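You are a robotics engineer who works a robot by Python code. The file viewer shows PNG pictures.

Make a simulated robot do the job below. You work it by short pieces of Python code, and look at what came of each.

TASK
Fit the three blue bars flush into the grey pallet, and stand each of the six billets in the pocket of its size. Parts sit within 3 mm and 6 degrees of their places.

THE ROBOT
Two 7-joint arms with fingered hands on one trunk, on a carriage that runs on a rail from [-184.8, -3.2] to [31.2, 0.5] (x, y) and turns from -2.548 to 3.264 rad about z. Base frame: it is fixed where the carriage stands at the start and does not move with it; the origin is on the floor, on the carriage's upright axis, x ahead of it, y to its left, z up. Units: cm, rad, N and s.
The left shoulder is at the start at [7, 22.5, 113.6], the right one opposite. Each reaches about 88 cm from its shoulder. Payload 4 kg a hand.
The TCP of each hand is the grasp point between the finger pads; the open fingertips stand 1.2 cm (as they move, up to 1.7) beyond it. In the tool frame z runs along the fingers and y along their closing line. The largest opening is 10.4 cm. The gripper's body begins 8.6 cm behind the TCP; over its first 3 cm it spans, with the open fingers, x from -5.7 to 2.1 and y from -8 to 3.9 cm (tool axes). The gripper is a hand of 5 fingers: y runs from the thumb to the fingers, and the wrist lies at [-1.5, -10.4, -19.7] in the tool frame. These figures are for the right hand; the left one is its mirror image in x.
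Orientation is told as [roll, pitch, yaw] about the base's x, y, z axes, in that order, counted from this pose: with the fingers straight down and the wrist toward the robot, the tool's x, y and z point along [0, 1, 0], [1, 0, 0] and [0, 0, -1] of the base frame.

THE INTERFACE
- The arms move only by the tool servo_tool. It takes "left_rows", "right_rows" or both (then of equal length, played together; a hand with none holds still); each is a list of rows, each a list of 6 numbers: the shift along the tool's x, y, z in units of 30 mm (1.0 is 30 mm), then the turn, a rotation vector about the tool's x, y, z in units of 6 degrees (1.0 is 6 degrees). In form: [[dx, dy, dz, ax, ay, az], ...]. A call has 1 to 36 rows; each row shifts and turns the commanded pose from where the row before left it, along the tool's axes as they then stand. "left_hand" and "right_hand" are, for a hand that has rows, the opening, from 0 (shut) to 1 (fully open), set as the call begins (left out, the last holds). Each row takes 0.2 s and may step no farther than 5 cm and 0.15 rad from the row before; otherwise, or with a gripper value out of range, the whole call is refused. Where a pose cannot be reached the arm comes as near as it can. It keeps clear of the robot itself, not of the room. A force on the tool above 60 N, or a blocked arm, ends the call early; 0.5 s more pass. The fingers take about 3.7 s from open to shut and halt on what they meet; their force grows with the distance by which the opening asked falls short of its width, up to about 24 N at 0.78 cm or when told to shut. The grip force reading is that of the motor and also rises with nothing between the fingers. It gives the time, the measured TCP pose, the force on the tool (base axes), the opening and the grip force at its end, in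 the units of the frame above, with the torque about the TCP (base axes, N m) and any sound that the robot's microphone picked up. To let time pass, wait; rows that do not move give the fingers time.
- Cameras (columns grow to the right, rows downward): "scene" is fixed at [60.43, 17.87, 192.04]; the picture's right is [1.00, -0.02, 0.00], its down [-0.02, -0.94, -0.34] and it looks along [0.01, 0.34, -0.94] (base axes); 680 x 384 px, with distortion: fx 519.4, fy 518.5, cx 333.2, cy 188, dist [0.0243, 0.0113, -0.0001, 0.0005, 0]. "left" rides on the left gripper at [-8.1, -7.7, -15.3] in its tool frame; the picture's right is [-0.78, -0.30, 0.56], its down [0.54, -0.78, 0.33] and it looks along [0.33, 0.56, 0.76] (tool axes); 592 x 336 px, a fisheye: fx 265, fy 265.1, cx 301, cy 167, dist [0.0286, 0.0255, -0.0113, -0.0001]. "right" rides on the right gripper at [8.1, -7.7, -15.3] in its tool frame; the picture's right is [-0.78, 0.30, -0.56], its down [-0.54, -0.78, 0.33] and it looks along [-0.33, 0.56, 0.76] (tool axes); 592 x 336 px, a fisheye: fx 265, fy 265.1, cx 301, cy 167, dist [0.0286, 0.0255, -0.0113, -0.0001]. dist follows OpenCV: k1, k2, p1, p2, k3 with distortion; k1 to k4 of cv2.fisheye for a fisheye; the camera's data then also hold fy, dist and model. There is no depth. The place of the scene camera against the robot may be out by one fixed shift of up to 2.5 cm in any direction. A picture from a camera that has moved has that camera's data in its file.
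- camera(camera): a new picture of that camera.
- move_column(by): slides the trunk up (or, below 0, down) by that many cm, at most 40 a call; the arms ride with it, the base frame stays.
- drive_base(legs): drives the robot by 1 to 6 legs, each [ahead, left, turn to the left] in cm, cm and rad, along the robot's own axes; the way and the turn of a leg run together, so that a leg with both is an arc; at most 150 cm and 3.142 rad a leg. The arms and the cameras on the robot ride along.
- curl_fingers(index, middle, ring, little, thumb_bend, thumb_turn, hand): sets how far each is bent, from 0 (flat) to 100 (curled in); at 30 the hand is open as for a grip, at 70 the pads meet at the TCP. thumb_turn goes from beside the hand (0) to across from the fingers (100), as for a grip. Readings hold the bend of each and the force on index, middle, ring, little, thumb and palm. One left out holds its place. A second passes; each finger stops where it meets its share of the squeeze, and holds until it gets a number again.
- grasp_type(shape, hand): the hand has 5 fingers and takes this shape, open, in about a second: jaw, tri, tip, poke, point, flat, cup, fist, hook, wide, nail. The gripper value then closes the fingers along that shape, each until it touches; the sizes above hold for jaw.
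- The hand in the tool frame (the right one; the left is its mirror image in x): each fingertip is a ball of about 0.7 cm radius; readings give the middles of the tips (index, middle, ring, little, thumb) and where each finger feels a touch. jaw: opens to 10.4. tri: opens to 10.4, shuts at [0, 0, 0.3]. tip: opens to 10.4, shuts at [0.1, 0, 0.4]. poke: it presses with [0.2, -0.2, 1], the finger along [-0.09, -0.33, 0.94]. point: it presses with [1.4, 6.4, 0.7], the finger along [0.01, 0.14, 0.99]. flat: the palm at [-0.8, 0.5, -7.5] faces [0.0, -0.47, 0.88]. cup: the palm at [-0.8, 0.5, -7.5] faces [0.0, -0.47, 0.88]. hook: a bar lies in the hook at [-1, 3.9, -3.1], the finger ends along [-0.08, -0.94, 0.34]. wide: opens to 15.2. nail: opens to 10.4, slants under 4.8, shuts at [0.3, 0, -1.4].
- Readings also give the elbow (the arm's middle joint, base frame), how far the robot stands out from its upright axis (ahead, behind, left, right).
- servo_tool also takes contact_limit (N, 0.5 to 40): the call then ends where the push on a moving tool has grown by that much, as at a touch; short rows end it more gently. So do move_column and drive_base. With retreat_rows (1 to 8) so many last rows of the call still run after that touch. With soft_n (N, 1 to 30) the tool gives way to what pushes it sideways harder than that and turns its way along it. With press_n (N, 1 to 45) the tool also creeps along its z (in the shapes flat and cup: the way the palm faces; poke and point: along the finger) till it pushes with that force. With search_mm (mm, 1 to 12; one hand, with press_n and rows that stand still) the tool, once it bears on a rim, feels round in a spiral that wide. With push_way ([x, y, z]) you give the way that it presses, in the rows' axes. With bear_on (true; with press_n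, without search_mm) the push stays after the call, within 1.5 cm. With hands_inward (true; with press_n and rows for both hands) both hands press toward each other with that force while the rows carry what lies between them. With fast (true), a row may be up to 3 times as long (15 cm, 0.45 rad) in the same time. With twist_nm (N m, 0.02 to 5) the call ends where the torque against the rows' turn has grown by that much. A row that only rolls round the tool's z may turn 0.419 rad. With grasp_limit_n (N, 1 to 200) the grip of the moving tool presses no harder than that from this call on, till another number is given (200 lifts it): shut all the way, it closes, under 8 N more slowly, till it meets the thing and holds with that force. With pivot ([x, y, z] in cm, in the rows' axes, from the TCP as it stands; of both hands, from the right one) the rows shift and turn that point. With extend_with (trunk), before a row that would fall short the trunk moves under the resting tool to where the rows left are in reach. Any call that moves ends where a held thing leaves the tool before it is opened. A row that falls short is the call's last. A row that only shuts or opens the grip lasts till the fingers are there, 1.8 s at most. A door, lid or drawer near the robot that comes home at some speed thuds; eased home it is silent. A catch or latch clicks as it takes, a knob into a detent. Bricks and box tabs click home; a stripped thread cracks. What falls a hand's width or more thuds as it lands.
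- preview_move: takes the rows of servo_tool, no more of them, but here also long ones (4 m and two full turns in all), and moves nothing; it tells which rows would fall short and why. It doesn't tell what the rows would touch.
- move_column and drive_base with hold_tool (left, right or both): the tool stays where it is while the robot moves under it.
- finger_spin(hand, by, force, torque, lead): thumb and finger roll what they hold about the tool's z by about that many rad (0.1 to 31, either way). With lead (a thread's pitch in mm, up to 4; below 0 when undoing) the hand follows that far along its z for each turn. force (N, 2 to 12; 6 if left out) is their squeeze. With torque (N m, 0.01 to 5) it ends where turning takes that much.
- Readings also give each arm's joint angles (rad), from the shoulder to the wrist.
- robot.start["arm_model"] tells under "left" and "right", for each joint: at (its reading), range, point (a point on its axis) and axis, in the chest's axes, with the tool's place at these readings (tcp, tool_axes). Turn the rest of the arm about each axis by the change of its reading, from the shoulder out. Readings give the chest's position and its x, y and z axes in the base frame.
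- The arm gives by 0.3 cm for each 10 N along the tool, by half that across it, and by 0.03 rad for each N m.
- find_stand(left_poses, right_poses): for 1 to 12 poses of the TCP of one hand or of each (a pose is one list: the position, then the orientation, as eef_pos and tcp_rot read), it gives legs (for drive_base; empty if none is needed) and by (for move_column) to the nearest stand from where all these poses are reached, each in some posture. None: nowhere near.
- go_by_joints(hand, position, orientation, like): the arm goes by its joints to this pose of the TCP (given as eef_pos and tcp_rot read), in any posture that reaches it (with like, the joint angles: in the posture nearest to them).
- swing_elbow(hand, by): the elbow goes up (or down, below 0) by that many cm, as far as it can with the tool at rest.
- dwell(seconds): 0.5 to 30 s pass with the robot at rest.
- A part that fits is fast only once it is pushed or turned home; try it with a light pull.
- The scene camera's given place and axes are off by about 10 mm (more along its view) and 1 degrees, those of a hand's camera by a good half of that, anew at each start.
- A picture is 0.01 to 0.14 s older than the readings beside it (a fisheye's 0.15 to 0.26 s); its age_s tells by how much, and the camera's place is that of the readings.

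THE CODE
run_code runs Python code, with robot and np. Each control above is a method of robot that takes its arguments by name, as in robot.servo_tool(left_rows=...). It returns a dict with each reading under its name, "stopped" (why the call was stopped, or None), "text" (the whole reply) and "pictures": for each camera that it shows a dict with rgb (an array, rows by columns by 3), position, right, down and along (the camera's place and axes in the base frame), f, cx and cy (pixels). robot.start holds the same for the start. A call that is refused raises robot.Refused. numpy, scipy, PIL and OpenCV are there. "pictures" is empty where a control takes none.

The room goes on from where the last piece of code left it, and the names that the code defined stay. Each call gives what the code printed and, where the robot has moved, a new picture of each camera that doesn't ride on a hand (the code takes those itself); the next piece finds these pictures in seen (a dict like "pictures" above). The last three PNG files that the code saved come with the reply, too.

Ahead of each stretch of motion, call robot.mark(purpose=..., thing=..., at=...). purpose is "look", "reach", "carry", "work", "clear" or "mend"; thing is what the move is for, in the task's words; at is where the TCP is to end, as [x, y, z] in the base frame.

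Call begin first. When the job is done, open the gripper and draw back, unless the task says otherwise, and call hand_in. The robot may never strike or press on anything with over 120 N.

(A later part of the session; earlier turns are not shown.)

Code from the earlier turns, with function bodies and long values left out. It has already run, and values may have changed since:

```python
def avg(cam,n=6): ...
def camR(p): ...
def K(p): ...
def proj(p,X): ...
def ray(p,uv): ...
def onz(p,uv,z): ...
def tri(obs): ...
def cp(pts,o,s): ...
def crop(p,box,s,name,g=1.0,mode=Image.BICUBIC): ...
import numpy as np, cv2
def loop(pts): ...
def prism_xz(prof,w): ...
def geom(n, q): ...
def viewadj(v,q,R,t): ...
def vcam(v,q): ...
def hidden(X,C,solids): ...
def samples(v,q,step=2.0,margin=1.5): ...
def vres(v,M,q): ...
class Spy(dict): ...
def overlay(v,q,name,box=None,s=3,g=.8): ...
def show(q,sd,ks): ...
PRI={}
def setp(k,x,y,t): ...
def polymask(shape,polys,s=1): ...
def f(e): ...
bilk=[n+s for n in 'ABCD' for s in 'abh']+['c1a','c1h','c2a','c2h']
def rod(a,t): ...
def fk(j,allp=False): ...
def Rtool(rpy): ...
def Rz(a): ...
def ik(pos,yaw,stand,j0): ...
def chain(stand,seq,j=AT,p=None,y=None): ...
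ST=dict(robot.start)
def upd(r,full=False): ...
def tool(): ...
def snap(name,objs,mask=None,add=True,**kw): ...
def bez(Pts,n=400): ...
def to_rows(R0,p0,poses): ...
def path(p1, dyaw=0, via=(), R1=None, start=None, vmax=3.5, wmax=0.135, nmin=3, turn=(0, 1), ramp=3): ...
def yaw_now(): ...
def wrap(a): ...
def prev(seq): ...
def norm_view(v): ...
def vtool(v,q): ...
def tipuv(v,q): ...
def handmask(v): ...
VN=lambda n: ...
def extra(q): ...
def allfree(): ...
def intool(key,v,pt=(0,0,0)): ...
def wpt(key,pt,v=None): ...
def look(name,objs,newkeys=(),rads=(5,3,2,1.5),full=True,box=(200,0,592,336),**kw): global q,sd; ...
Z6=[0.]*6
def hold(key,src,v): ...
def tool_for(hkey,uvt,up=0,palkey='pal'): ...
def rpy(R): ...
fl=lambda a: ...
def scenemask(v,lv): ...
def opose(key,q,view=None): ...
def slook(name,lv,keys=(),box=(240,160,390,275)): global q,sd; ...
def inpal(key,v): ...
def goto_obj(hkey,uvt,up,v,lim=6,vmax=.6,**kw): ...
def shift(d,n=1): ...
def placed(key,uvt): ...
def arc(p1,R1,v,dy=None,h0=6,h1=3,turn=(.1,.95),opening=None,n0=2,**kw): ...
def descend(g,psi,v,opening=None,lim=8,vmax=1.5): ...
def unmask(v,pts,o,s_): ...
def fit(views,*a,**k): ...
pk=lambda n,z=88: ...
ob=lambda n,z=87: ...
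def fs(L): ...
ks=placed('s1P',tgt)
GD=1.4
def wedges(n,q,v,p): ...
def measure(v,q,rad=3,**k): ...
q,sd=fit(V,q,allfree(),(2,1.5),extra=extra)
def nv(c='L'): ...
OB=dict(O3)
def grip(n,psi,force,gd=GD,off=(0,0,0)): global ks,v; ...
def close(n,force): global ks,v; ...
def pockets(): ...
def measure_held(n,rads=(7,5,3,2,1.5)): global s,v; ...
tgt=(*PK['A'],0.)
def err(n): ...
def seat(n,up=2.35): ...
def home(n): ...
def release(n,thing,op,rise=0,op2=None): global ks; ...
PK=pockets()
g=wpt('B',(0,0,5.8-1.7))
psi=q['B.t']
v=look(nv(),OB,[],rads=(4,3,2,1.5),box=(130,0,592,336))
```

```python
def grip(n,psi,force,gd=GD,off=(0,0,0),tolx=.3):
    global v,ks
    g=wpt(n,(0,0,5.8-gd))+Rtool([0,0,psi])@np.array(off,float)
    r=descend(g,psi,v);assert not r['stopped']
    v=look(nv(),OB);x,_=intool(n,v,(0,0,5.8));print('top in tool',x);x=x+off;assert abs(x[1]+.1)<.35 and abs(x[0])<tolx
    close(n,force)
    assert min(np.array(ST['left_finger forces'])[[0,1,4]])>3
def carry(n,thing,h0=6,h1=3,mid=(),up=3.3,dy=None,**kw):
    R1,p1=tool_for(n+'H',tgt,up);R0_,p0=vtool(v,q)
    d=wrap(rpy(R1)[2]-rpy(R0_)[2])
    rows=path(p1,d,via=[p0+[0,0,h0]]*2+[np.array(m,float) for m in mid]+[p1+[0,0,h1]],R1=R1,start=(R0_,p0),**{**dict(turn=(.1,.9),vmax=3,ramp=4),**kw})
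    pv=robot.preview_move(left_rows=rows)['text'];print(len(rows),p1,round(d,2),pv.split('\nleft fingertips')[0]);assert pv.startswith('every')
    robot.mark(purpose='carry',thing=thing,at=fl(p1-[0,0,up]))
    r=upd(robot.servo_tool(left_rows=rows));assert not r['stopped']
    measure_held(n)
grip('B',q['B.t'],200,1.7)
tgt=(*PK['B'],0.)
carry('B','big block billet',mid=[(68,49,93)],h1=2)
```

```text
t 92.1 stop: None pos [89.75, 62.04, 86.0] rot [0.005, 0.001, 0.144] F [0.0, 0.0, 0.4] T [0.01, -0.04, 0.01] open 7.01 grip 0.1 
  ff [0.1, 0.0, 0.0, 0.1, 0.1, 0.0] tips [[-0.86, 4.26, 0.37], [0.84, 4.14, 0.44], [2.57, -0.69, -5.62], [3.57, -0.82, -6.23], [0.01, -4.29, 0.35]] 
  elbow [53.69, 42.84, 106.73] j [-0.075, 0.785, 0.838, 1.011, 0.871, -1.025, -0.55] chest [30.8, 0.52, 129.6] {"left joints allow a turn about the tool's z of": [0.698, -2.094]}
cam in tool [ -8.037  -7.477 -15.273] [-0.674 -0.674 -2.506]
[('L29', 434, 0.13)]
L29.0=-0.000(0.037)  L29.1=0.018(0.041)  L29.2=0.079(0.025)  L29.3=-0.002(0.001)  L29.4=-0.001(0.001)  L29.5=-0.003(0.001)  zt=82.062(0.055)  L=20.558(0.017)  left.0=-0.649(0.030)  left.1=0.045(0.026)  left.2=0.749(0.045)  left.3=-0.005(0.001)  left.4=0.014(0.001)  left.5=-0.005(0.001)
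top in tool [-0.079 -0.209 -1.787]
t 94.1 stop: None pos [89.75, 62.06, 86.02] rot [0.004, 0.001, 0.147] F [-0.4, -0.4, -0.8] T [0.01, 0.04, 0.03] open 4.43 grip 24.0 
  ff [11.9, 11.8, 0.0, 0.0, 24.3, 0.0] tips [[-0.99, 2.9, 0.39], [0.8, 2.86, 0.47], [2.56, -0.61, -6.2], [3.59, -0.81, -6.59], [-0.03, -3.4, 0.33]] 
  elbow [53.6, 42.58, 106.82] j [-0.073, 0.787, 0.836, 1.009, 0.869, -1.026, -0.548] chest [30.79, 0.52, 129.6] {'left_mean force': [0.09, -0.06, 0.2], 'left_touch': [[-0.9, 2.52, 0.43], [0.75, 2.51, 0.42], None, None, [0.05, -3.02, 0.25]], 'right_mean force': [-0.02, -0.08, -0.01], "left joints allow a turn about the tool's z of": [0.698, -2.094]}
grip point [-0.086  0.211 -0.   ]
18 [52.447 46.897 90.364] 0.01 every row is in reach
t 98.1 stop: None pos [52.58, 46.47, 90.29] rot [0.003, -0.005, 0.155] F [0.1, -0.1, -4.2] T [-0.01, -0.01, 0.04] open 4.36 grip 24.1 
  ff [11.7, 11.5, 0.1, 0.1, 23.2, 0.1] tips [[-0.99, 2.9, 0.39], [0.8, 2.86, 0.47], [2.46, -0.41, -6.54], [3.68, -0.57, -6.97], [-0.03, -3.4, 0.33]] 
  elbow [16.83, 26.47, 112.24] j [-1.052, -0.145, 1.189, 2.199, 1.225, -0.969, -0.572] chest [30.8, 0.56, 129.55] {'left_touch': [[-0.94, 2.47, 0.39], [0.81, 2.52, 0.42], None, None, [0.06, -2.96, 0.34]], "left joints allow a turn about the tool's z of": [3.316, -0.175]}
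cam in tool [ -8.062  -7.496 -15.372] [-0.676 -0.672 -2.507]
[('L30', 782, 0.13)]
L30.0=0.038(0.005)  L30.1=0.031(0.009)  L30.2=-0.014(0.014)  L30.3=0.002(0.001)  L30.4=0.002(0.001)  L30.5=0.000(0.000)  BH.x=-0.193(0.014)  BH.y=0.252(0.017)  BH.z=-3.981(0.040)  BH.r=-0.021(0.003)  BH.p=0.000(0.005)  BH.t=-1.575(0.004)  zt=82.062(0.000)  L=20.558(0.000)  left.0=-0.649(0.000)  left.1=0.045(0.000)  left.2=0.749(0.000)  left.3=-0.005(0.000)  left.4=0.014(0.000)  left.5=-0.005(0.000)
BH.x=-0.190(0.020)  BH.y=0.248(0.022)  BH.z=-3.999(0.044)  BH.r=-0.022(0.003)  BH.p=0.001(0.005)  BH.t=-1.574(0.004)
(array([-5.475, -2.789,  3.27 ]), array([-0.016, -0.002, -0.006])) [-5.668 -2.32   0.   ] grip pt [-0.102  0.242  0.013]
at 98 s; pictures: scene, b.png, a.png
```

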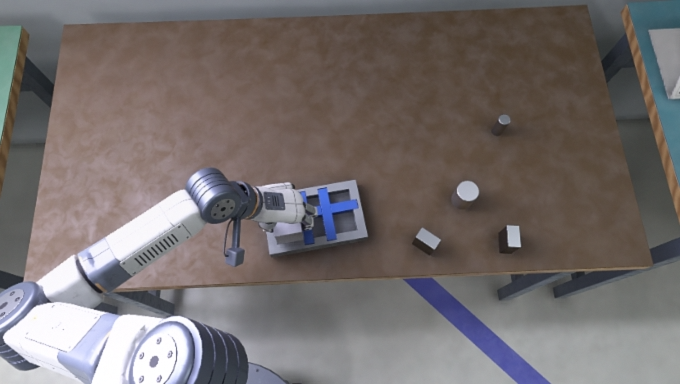

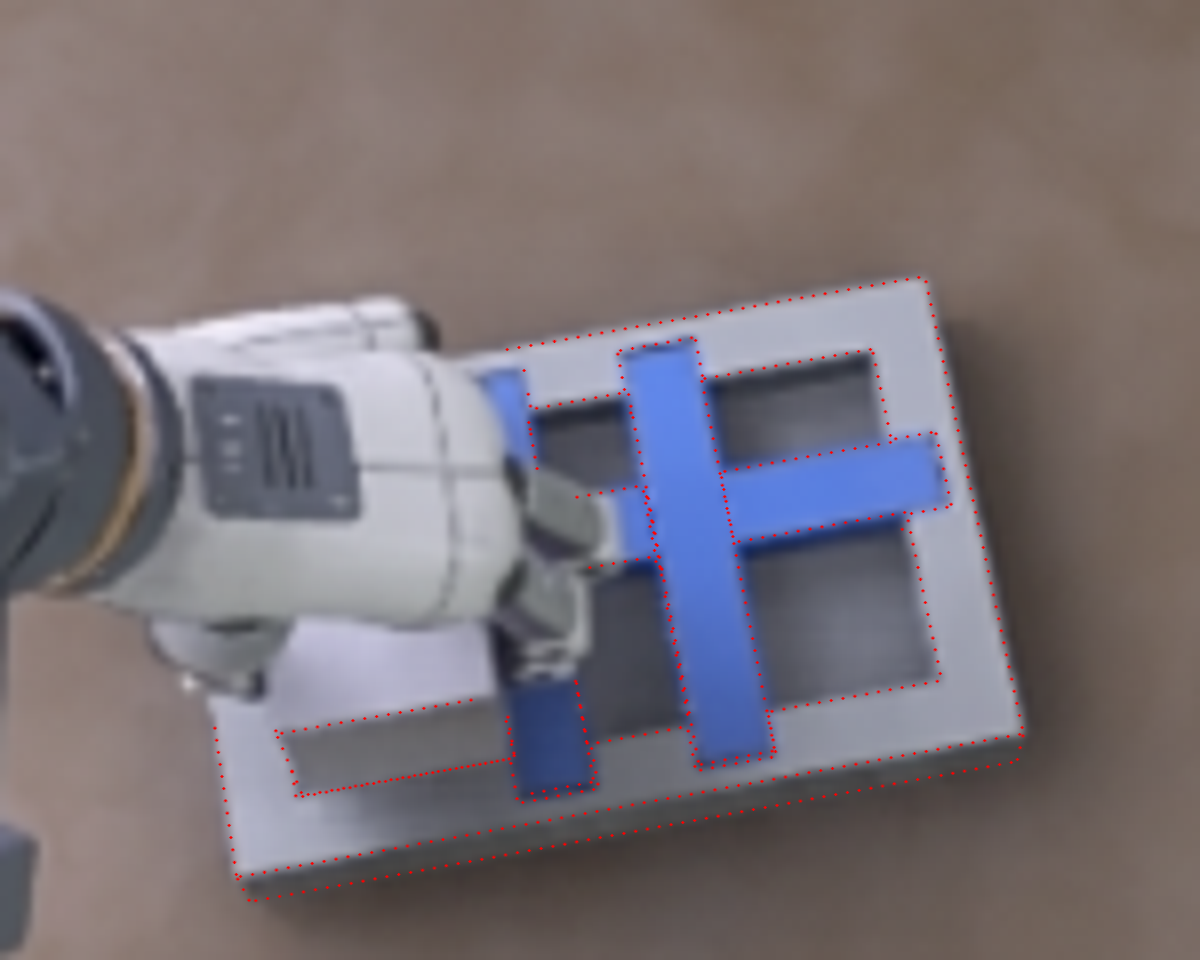

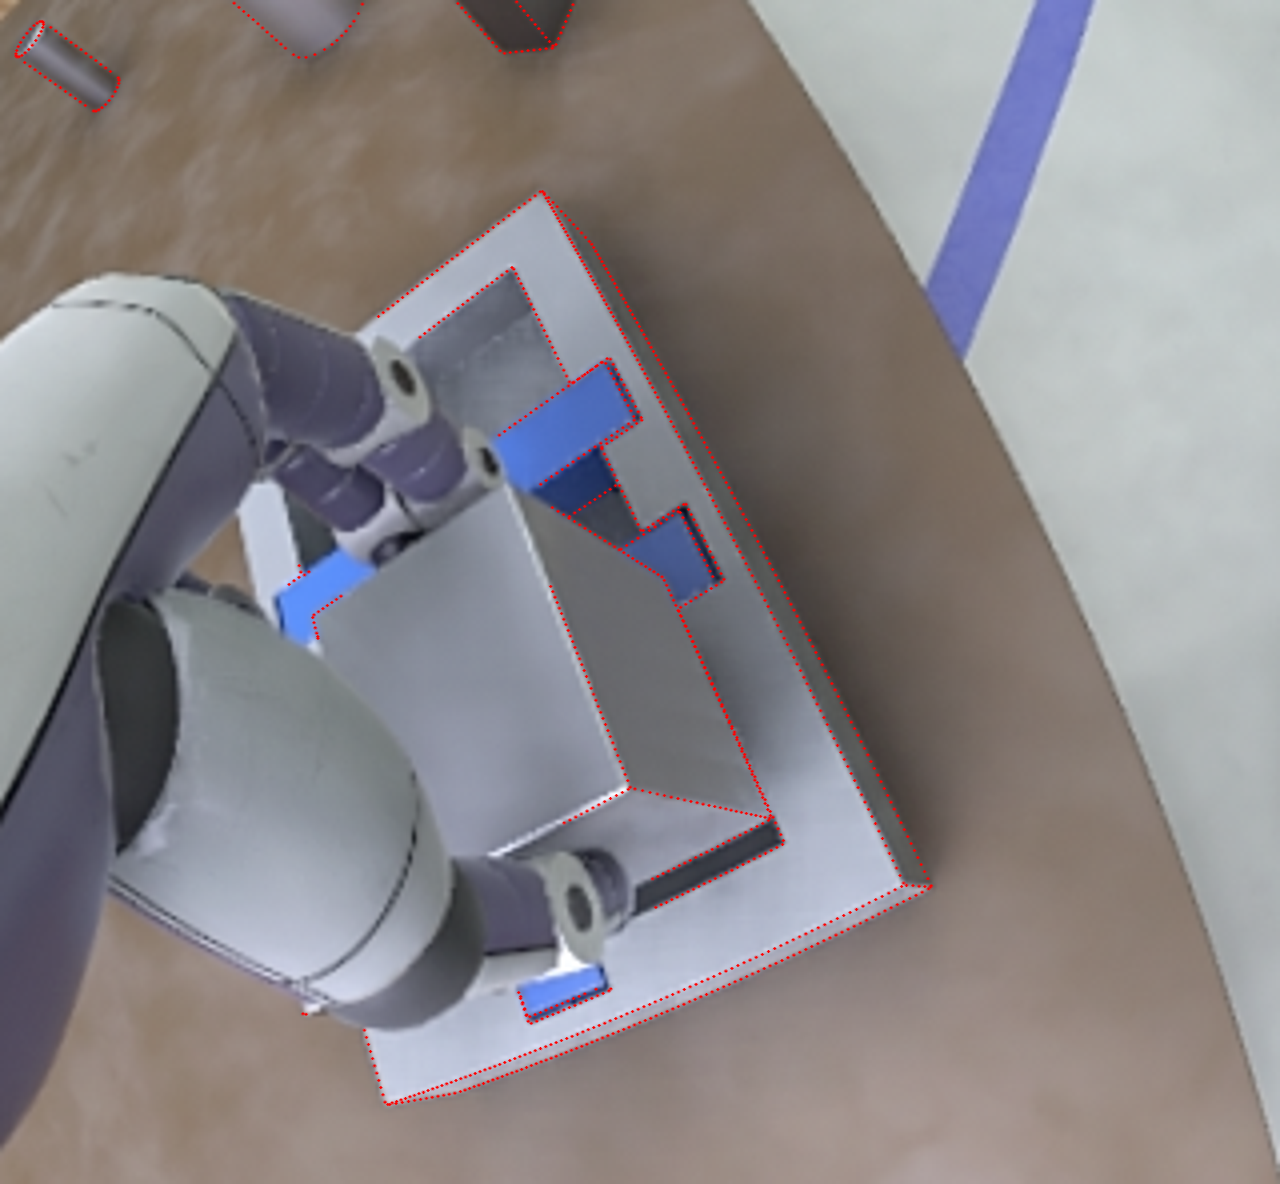

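```python
def seat(n,ups=(2.5,2.3,2.25)):
    for up in ups:
        r=goto_obj(n+'H',tgt,min(up,err(n)[1]),v,vmax=.4);measure_held(n,(4,2,1.5));d,z,e=err(n);assert not r['stopped']
        if np.abs(d).max()<.07 and np.abs(e[:2 if n[0]=='c' else 3]).max()<.016: return home(n)
    raise Exception(str((d,z,e)))
seat('B')
```

```text
delta [-0.246  0.373 -0.769] [0.015 0.005 0.006]
t 99.3 stop: None pos [52.3, 47.07, 89.5] rot [0.02, -0.001, 0.163] F [0.0, 0.1, -3.3] T [0.01, 0.02, 0.04] open 4.36 grip 24.0 
  ff [11.8, 11.3, 0.0, 0.0, 23.3, 0.0] tips [[-0.99, 2.9, 0.39], [0.8, 2.86, 0.47], [2.46, -0.41, -6.54], [3.68, -0.57, -6.97], [-0.03, -3.58, 0.28]] 
  elbow [16.2, 27.95, 114.0] j [-1.126, -0.11, 1.115, 2.18, 1.216, -0.866, -0.539] chest [30.81, 0.55, 129.56] {'left_touch': [[-0.96, 2.46, 0.4], [0.79, 2.51, 0.43], None, None, [-0.09, -3.0, 0.34]], "left joints allow a turn about the tool's z of": [3.316, -0.349]}
cam in tool [ -8.061  -7.462 -15.392] [-0.674 -0.671 -2.508]
[('L31', 775, 0.13)]
L31.0=0.010(0.005)  L31.1=-0.023(0.007)  L31.2=-0.135(0.013)  L31.3=0.001(0.001)  L31.4=0.003(0.001)  L31.5=0.001(0.000)  BH.x=-0.282(0.020)  BH.y=0.310(0.060)  BH.z=-3.932(0.070)  BH.r=-0.026(0.004)  BH.p=0.004(0.008)  BH.t=-1.555(0.003)  zt=82.058(0.000)  L=20.556(0.000)  left.0=-0.649(0.000)  left.1=0.045(0.000)  left.2=0.754(0.000)  left.3=-0.005(0.000)  left.4=0.014(0.000)  left.5=-0.005(0.000)
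BH.x=-0.241(0.018)  BH.y=0.260(0.021)  BH.z=-3.994(0.043)  BH.r=-0.027(0.003)  BH.p=0.000(0.004)  BH.t=-1.563(0.003)
(array([-5.719, -2.202,  2.38 ]), array([-0.005,  0.002,  0.015])) [-5.668 -2.32   0.   ] grip pt [-0.134  0.26   0.017]
delta [ 0.067 -0.134 -0.078] [ 0.006 -0.001 -0.015]
t 100.4 stop: None pos [52.4, 46.98, 89.24] rot [0.021, 0.0, 0.153] F [-0.7, 0.5, -4.1] T [0.02, -0.05, 0.02] open 4.36 grip 24.6 
  ff [11.6, 11.5, 0.0, 0.0, 23.3, 0.1] tips [[-0.99, 2.9, 0.39], [0.8, 2.86, 0.47], [2.46, -0.41, -6.54], [3.68, -0.57, -6.97], [-0.03, -3.58, 0.28]] 
  elbow [15.96, 28.56, 114.94] j [-1.152, -0.094, 1.087, 2.175, 1.227, -0.834, -0.541] chest [30.81, 0.56, 129.58] {'left_touch': [[-0.86, 2.54, 0.35], [0.84, 2.56, 0.4], None, None, [-0.1, -3.04, 0.28]], "left joints allow a turn about the tool's z of": [3.316, -0.349]}
cam in tool [ -8.145  -7.69  -15.404] [-0.671 -0.674 -2.506]
[('L32', 695, 0.12)]
L32.0=0.040(0.005)  L32.1=-0.008(0.008)  L32.2=-0.020(0.014)  L32.3=0.001(0.001)  L32.4=0.002(0.001)  L32.5=-0.001(0.000)  BH.x=-0.144(0.217)  BH.y=0.101(0.327)  BH.z=-3.872(0.205)  BH.r=-0.004(0.022)  BH.p=-0.030(0.036)  BH.t=-1.559(0.020)  zt=82.049(0.000)  L=20.555(0.000)  left.0=-0.644(0.000)  left.1=0.048(0.000)  left.2=0.767(0.000)  left.3=-0.005(0.000)  left.4=0.014(0.000)  left.5=-0.005(0.000)
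BH.x=-0.242(0.018)  BH.y=0.255(0.021)  BH.z=-4.001(0.042)  BH.r=-0.026(0.002)  BH.p=0.000(0.003)  BH.t=-1.560(0.003)
(array([-5.69 , -2.356,  2.219]), array([-0.004,  0.001,  0.003])) [-5.668 -2.32   0.   ] grip pt [-0.139  0.256  0.011]
delta [ 0.014  0.023 -2.518] [ 0.004 -0.001 -0.003]
t 103.0 stop: stopped in row 8 (left hand): the force on the tool changed by as much as was asked; the commanded pose now lies on the row's line, as far along as the tool got pos [52.41, 46.77, 87.19] rot [0.026, -0.001, 0.144] F [1.5, -1.0, -2.7] T [-0.02, 0.02, 0.01] open 4.24 grip 24.1 
  ff [11.4, 12.0, 0.0, 0.0, 23.3, 0.0] tips [[-0.99, 2.9, 0.39], [0.8, 2.86, 0.47], [2.46, -0.41, -6.54], [3.68, -0.57, -6.97], [0.02, -3.35, 0.39]] 
  elbow [15.81, 29.1, 115.11] j [-1.162, -0.072, 1.016, 2.129, 1.208, -0.756, -0.557] chest [30.81, 0.52, 129.58] {'left_touch': [[-0.91, 2.46, 0.5], [0.81, 2.54, 0.35], None, None, [-0.04, -3.05, 0.26]], "left joints allow a turn about the tool's z of": [3.316, -0.349], 'stopped in row 8 (left hand)': "the force on the tool changed by as much as was asked; the commanded pose now lies on the row's line, as far along as the tool got"}
cam in tool [ -7.956  -7.562 -15.24 ] [-0.676 -0.671 -2.505]
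[('L33', 771, 0.14)]
L33.0=0.003(0.004)  L33.1=0.014(0.005)  L33.2=-0.077(0.012)  L33.3=0.000(0.001)  L33.4=0.004(0.001)  L33.5=-0.001(0.000)  BH.x=-0.206(0.078)  BH.y=0.172(0.163)  BH.z=-4.013(0.134)  BH.r=-0.026(0.007)  BH.p=-0.009(0.019)  BH.t=-1.562(0.006)  zt=82.055(0.000)  L=20.553(0.000)  left.0=-0.648(0.000)  left.1=0.045(0.000)  left.2=0.765(0.000)  left.3=-0.005(0.000)  left.4=0.014(0.000)  left.5=-0.004(0.000)
BH.x=-0.243(0.018)  BH.y=0.258(0.021)  BH.z=-3.981(0.042)  BH.r=-0.026(0.002)  BH.p=0.001(0.003)  BH.t=-1.561(0.003)
(array([-5.7  , -2.381,  0.071]), array([ 0.002,  0.003, -0.005])) [-5.668 -2.32   0.   ] grip pt [-0.14   0.257  0.031]
at 103 s; pictures: scene, b.png, a.png
```

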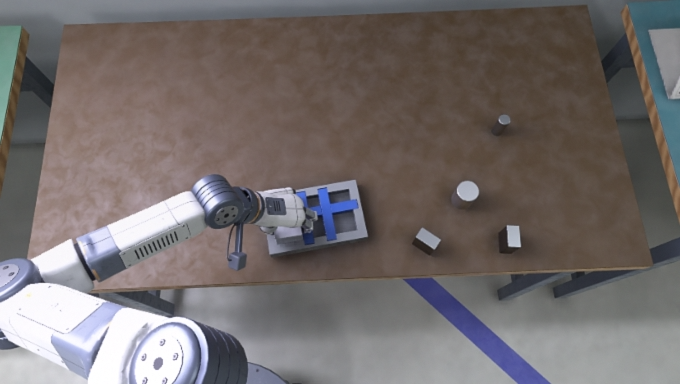

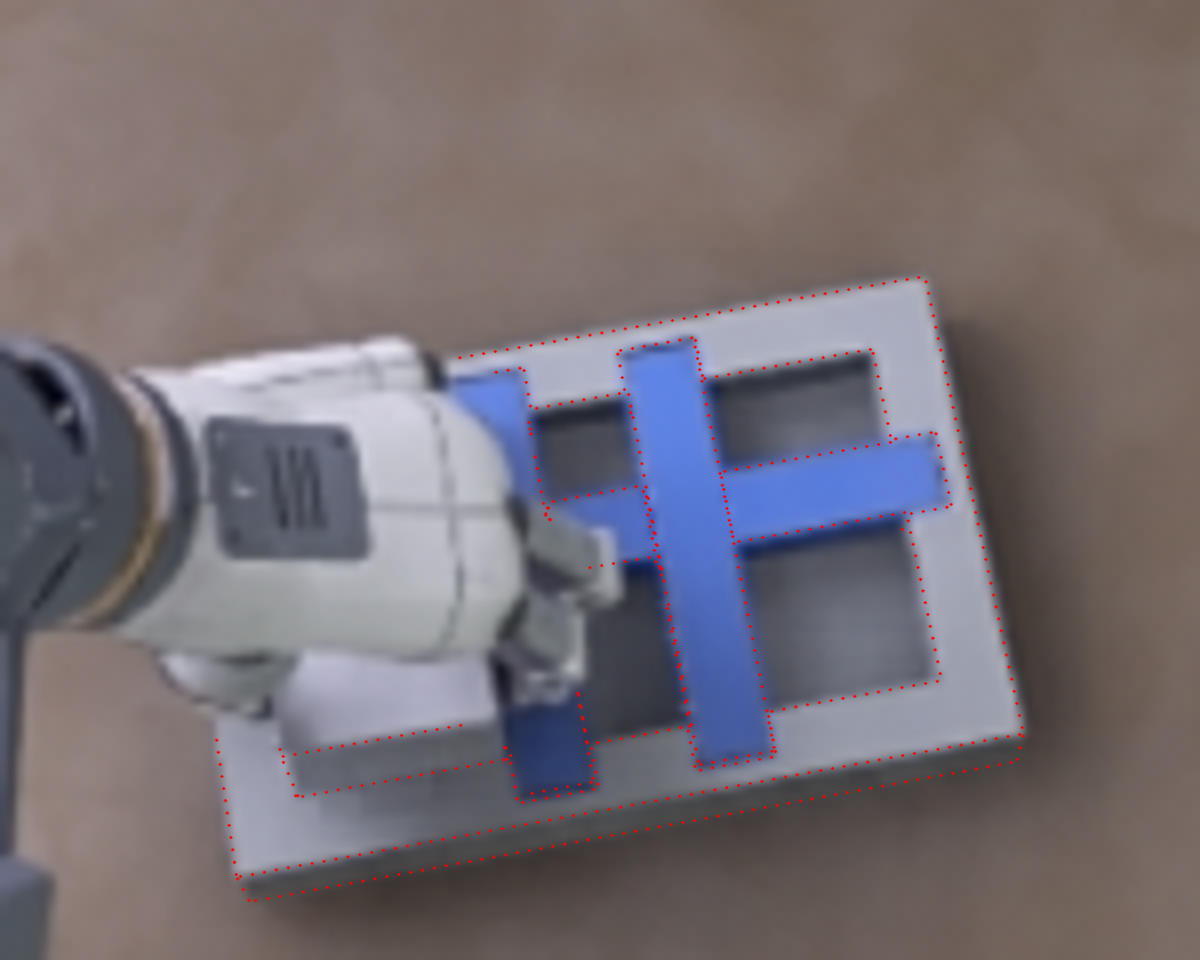

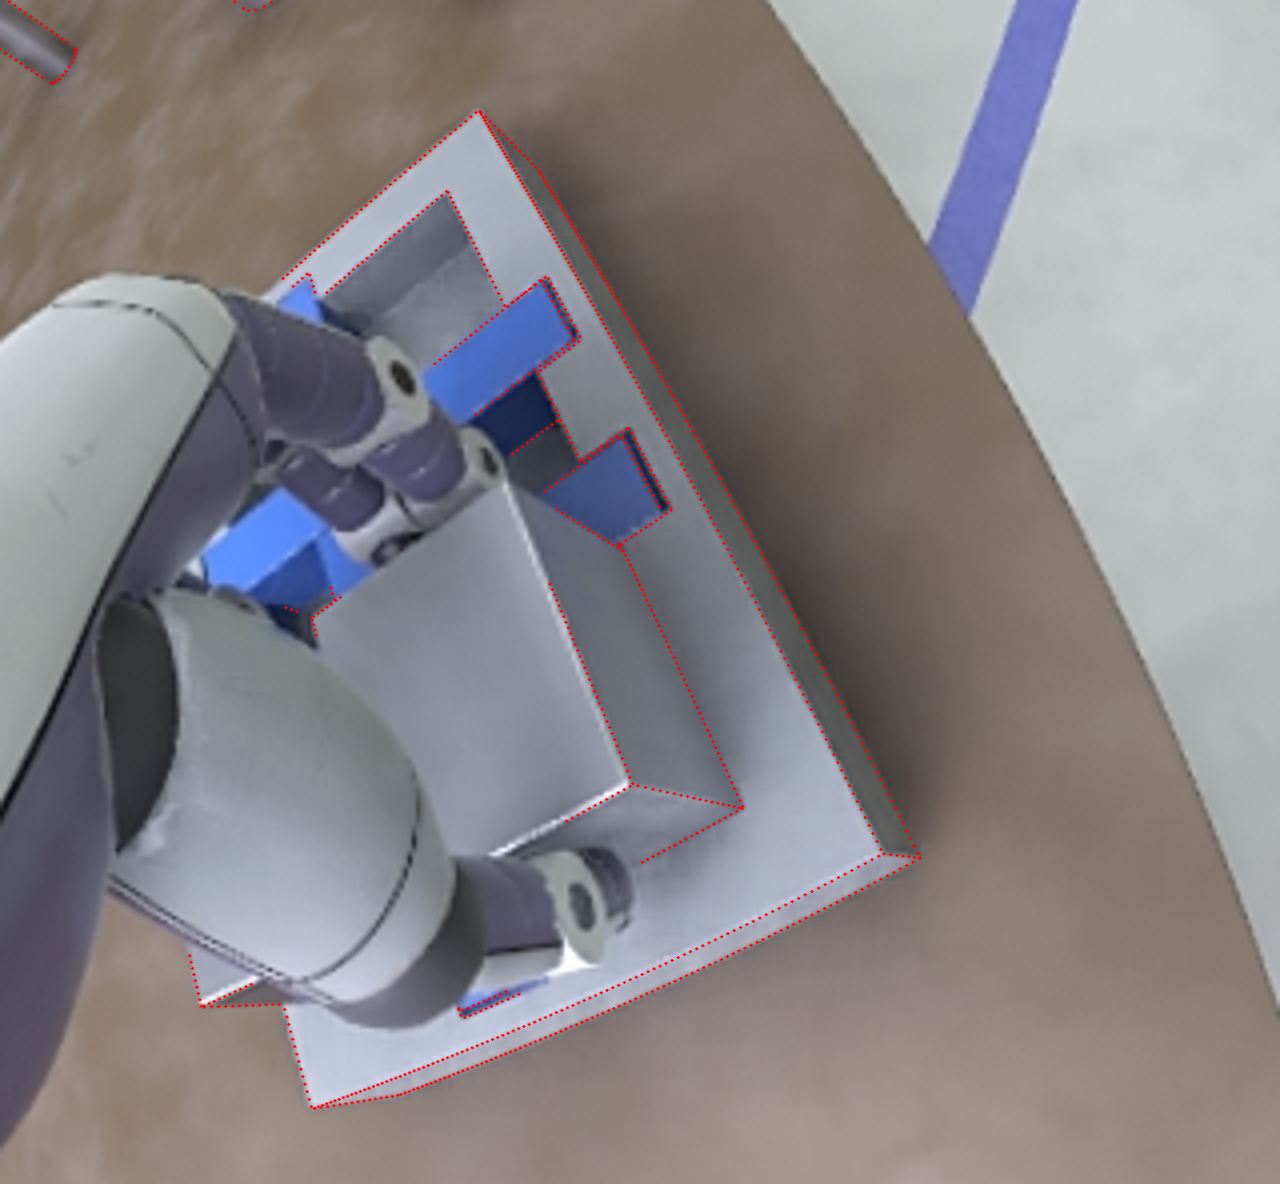

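```python
def curve(p0,p1,lift,h0,h1,drop=0,mid=()):
    a=p0+[0,0,lift];b=p1+[0,0,drop]
    return np.vstack([np.linspace(p0,a,50)[:-1],bez([a,a+[0,0,h0],*mid,b+[0,0,h1],b]),np.linspace(b,p1,50)[1:]])
def cpath(C,dy,R1,start,**kw):
    global bez
    b=bez;bez=lambda *_:C
    try: return path(C[-1],dy,R1=R1,start=start,**kw)
    finally: bez=b
def hop(p1,R1,v,lift,h0=3,h1=3,drop=0,mid=(),opening=None,dy=None,go=True,**kw):
    R0_,p0=vtool(v,q) if v else tool();d=rpy(R1)[2]-rpy(R0_)[2];d=wrap(d) if dy is None else dy+wrap(d-dy)
    C=curve(p0,p1,lift,h0,h1,drop,mid);Ln=np.linalg.norm(np.diff(C,axis=0),axis=1).sum()
    rows=cpath(C,d,R1,(R0_,p0),**{**dict(turn=((lift+.5)/Ln,1-(drop+.5)/Ln)),**kw})
    pv=robot.preview_move(left_rows=rows)['text'];print(len(rows),p1,round(d,2),pv.split('\nleft fingertips')[0])
    if not go: return rows
    assert pv.startswith('every')
    r=upd(robot.servo_tool(left_rows=rows,**({} if opening is None else dict(left_hand=opening))));assert not r['stopped']
release('B','big block billet',.63)
g=wpt('D',(0,0,5.8-GD));psi=q['D.t']
robot.mark(purpose='reach',thing='first short flat billet',at=fl(g))
hop(g+[0,0,4.4],Rtool([0,0,psi]),v,4.0,h0=2,h1=3)
v=look(nv(),OB,[],rads=(6,4,3,2,1.5),box=(130,0,592,336));s=slook(nv('S'),v,ks+['AP.x','AP.y','AP.z'],box=(240,145,390,265));print(intool('D',v,(0,0,5.8)));show(q,sd,bilk)
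```

```text
t 104.4 stop: None pos [52.41, 46.77, 87.18] rot [0.026, -0.002, 0.144] F [0.5, 0.3, -0.4] T [0.04, -0.01, 0.0] open 6.83 grip 0.1 
  ff [0.0, 0.1, 0.0, 0.1, 0.0, 0.0] tips [[-0.89, 4.03, 0.53], [0.75, 4.01, 0.44], [2.54, -0.72, -5.62], [3.58, -0.93, -6.25], [0.02, -4.09, 0.3]] 
  elbow [16.09, 29.25, 114.92] j [-1.162, -0.073, 1.016, 2.129, 1.21, -0.754, -0.56] chest [30.8, 0.52, 129.58] {'left_mean force': [-0.2, -0.15, -0.48], 'right_mean force': [0.42, 0.18, -0.2], "left joints allow a turn about the tool's z of": [3.316, -0.349]}
17 [97.644 43.771 90.848] 1.35 every row is in reach
t 108.2 stop: None pos [97.48, 43.71, 91.05] rot [-0.004, -0.003, 1.493] F [0.2, 0.5, 0.9] T [0.01, -0.02, 0.0] open 6.82 grip 0.1 
  ff [0.0, 0.0, 0.0, 0.0, 0.1, 0.1] tips [[-0.89, 4.03, 0.53], [0.75, 4.01, 0.44], [2.37, -0.72, -5.49], [3.58, -0.82, -6.17], [0.02, -4.09, 0.3]] 
  elbow [64.59, 27.42, 102.87] j [0.461, 0.417, 0.44, 1.285, -0.48, -1.663, 1.185] chest [30.81, 0.52, 129.63] {"left joints allow a turn about the tool's z of": [2.967, -1.047]}
cam in tool [ -8.161  -7.477 -15.33 ] [-0.676 -0.673 -2.508]
[('L34', 304, 0.18)]
L34.0=-0.105(0.042)  L34.1=0.022(0.044)  L34.2=0.021(0.028)  L34.3=0.001(0.001)  L34.4=0.002(0.002)  L34.5=0.000(0.001)  zt=82.044(0.044)  L=20.559(0.016)  left.0=-0.644(0.026)  left.1=0.047(0.023)  left.2=0.771(0.037)  left.3=-0.005(0.001)  left.4=0.014(0.001)  left.5=-0.004(0.001)
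BP.x=-5.697(0.096)  BP.y=-2.197(0.362)  BP.z=-0.374(1.091)  BP.r=0.001(0.019)  BP.p=-0.000(0.015)  BP.t=-0.017(0.016)  AP.x=-5.687(0.054)  AP.y=3.447(0.071)  AP.z=0.087(0.039)
(array([-0.264, -0.07 ,  3.256]), array([[ 0.002,  1.   , -0.001],
       [ 1.   , -0.002,  0.004],
       [ 0.004, -0.001, -1.   ]]))
Aa=5.429(0.013)  Ab=2.433(0.009)  Ah=5.851(0.011)  Ba=5.462(0.010)  Bb=4.447(0.007)  Bh=5.840(0.010)  Ca=4.454(0.010)  Cb=2.426(0.008)  Ch=5.859(0.011)  Da=4.413(0.009)  Db=2.466(0.008)  Dh=5.843(0.012)  c1a=2.455(0.010)  c1h=5.790(0.015)  c2a=4.456(0.007)  c2h=5.814(0.010)
at 108 s; pictures: scene, a.png, b.png
```

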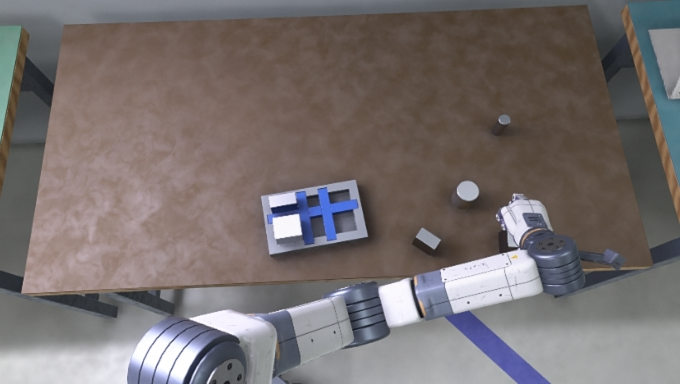

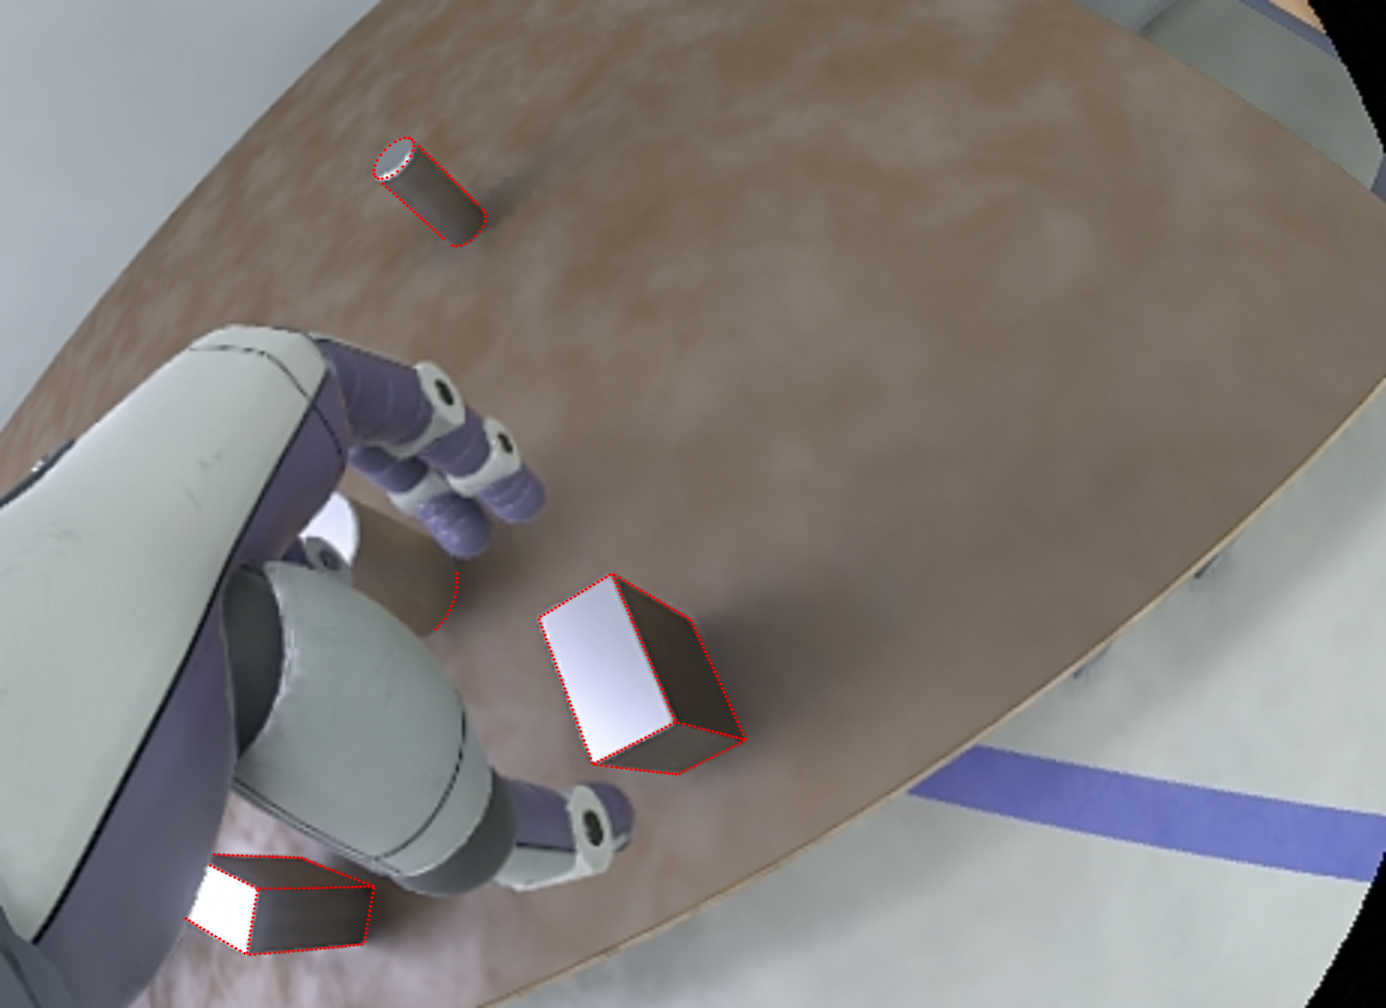

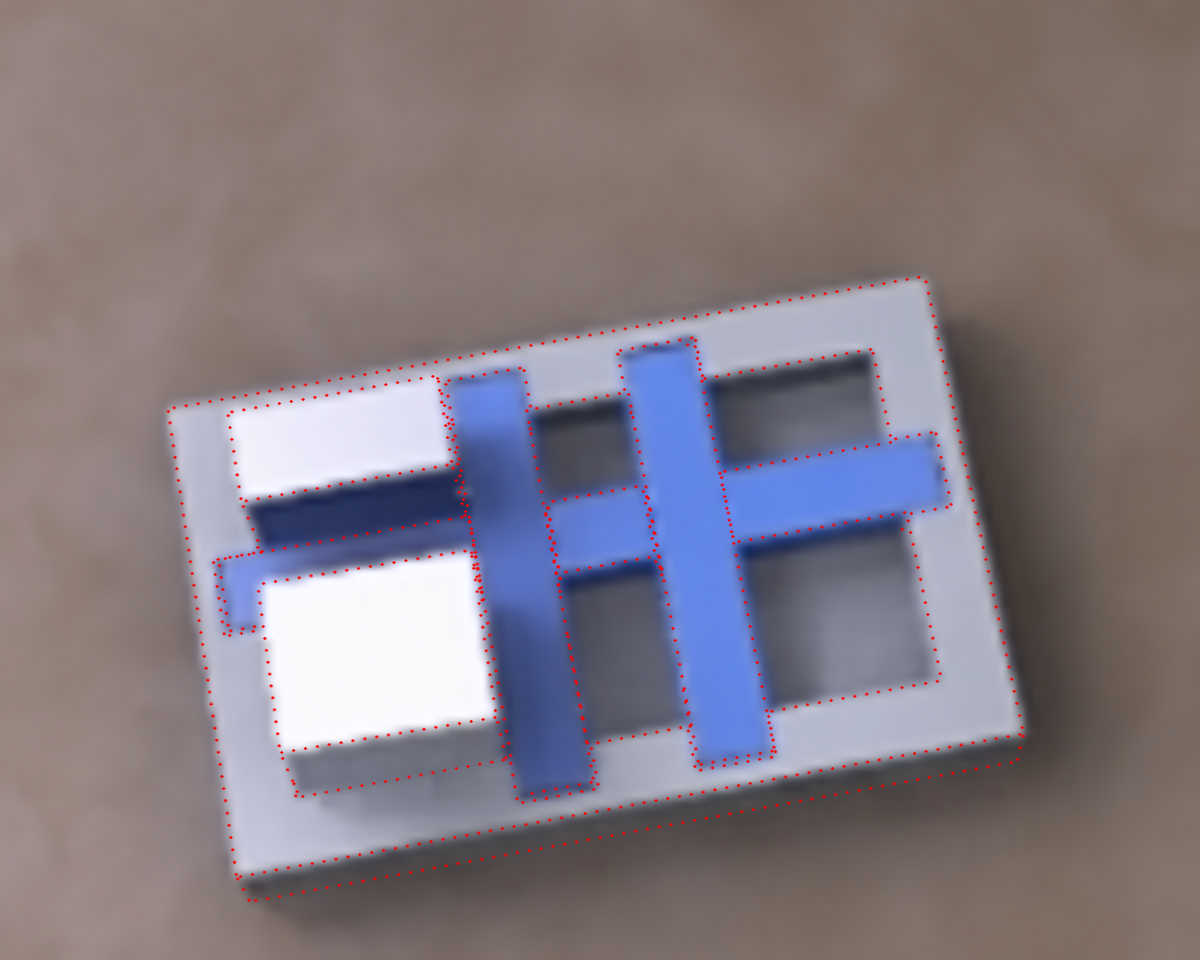

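```python
PRI['BP.z']=(.05,.3)
def grip(n,psi,force,gd=GD,off=(0,0,0),tolx=.3,opening=None):
    global v,ks
    gg=lambda:wpt(n,(0,0,5.8-gd))+Rtool([0,0,psi])@np.array(off,float)
    r=descend(gg(),psi,v,opening);assert not r['stopped']
    for i in range(3):
        v=look(nv(),OB);x,_=intool(n,v,(0,0,5.8));print('top in tool',x);x=x+off
        if abs(x[1]+.1)<.35 and abs(x[0])<tolx: break
        assert i<2
        upd(robot.servo_tool(left_rows=[[float(x[0]/3),float((x[1]+.1)/3),0,0,0,0]]))
    close(n,force)
    assert min(np.array(ST['left_finger forces'])[[0,1,4]])>3
grip('D',q['D.t'],16,off=(.06,0,0),tolx=.13,opening=.58)
crop(avg('left',2),(200,100,420,320),5,'b.png',.8)
```

```text
t 110.6 stop: None pos [97.78, 43.77, 86.4] rot [-0.003, 0.004, 1.503] F [0.0, 0.5, 0.3] T [0.01, 0.02, 0.0] open 6.06 grip 0.0 
  ff [0.1, 0.0, 0.1, 0.0, 0.1, 0.0] tips [[-0.91, 3.65, 0.38], [0.79, 3.73, 0.45], [2.37, -0.72, -5.49], [3.67, -0.85, -6.15], [-0.02, -3.81, 0.29]] 
  elbow [64.26, 27.04, 102.61] j [0.454, 0.4, 0.445, 1.164, -0.485, -1.55, 1.255] chest [30.8, 0.51, 129.63] {"left joints allow a turn about the tool's z of": [2.618, -0.873]}
cam in tool [ -8.238  -7.484 -15.486] [-0.669 -0.673 -2.507]
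[('L35', 232, 0.16)]
L35.0=-0.045(0.038)  L35.1=-0.077(0.040)  L35.2=-0.041(0.029)  L35.3=-0.000(0.001)  L35.4=0.001(0.002)  L35.5=-0.001(0.001)  zt=82.044(0.044)  L=20.559(0.015)  left.0=-0.643(0.025)  left.1=0.047(0.023)  left.2=0.773(0.037)  left.3=-0.006(0.001)  left.4=0.014(0.001)  left.5=-0.005(0.001)
top in tool [ 0.172 -0.038 -1.405]
t 111.2 stop: None pos [97.48, 43.99, 86.58] rot [-0.003, 0.004, 1.503] F [-0.7, -1.0, 0.7] T [-0.01, 0.0, 0.0] open 6.06 grip 0.1 
  ff [0.0, 0.0, 0.0, 0.0, 0.0, 0.1] tips [[-0.91, 3.65, 0.38], [0.79, 3.73, 0.45], [2.37, -0.72, -5.49], [3.67, -0.85, -6.15], [-0.02, -3.81, 0.29]] 
  elbow [64.01, 26.97, 102.49] j [0.447, 0.4, 0.449, 1.173, -0.483, -1.552, 1.253] chest [30.79, 0.52, 129.63] {"left joints allow a turn about the tool's z of": [2.793, -0.873]}
cam in tool [ -8.395  -7.583 -15.375] [-0.669 -0.674 -2.506]
[('L36', 232, 0.13)]
L36.0=0.080(0.035)  L36.1=-0.130(0.037)  L36.2=-0.148(0.028)  L36.3=0.000(0.001)  L36.4=0.000(0.002)  L36.5=-0.000(0.001)  zt=82.052(0.044)  L=20.552(0.014)  left.0=-0.640(0.025)  left.1=0.047(0.023)  left.2=0.776(0.037)  left.3=-0.006(0.001)  left.4=0.014(0.001)  left.5=-0.005(0.001)
top in tool [ 0.079 -0.13  -1.39 ]
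t 111.7 stop: None pos [97.58, 43.81, 86.54] rot [-0.003, 0.004, 1.503] F [1.0, 0.6, 1.1] T [-0.03, 0.01, 0.01] open 6.06 grip 0.0 
  ff [0.1, 0.1, 0.1, 0.0, 0.0, 0.0] tips [[-0.91, 3.65, 0.38], [0.79, 3.73, 0.45], [2.37, -0.72, -5.49], [3.67, -0.85, -6.15], [-0.02, -3.81, 0.29]] 
  elbow [64.23, 26.97, 102.45] j [0.443, 0.4, 0.45, 1.18, -0.482, -1.555, 1.251] chest [30.8, 0.52, 129.63] {"left joints allow a turn about the tool's z of": [2.793, -0.873]}
cam in tool [ -8.12   -7.522 -15.356] [-0.669 -0.673 -2.507]
[('L37', 234, 0.16)]
L37.0=-0.050(0.033)  L37.1=0.048(0.034)  L37.2=-0.072(0.027)  L37.3=0.000(0.001)  L37.4=-0.001(0.001)  L37.5=-0.001(0.001)  zt=82.054(0.043)  L=20.553(0.014)  left.0=-0.642(0.025)  left.1=0.047(0.023)  left.2=0.776(0.037)  left.3=-0.006(0.001)  left.4=0.014(0.001)  left.5=-0.005(0.001)
top in tool [-0.095 -0.157 -1.367]
t 113.5 stop: None pos [97.55, 43.83, 86.5] rot [-0.003, 0.004, 1.503] F [-0.9, 0.3, -0.2] T [0.02, 0.01, -0.01] open 3.79 grip 15.8 
  ff [7.4, 7.7, 0.0, 0.0, 14.5, 0.0] tips [[-0.94, 2.47, 0.42], [0.77, 2.57, 0.47], [2.54, -0.64, -6.2], [3.66, -0.63, -6.64], [0.06, -2.85, 0.21]] 
  elbow [63.8, 27.04, 102.21] j [0.442, 0.398, 0.45, 1.18, -0.483, -1.555, 1.251] chest [30.8, 0.54, 129.63] {'left_mean force': [-0.05, 0.4, -0.02], 'left_touch': [[-0.87, 2.14, 0.38], [0.9, 2.05, 0.4], None, None, [0.1, -2.39, 0.3]], 'right_mean force': [-0.02, -0.04, -0.22], "left joints allow a turn about the tool's z of": [2.793, -0.873]}
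grip point [-0.088  0.152 -0.   ]
at 113 s; pictures: scene, a.png, b.png
```

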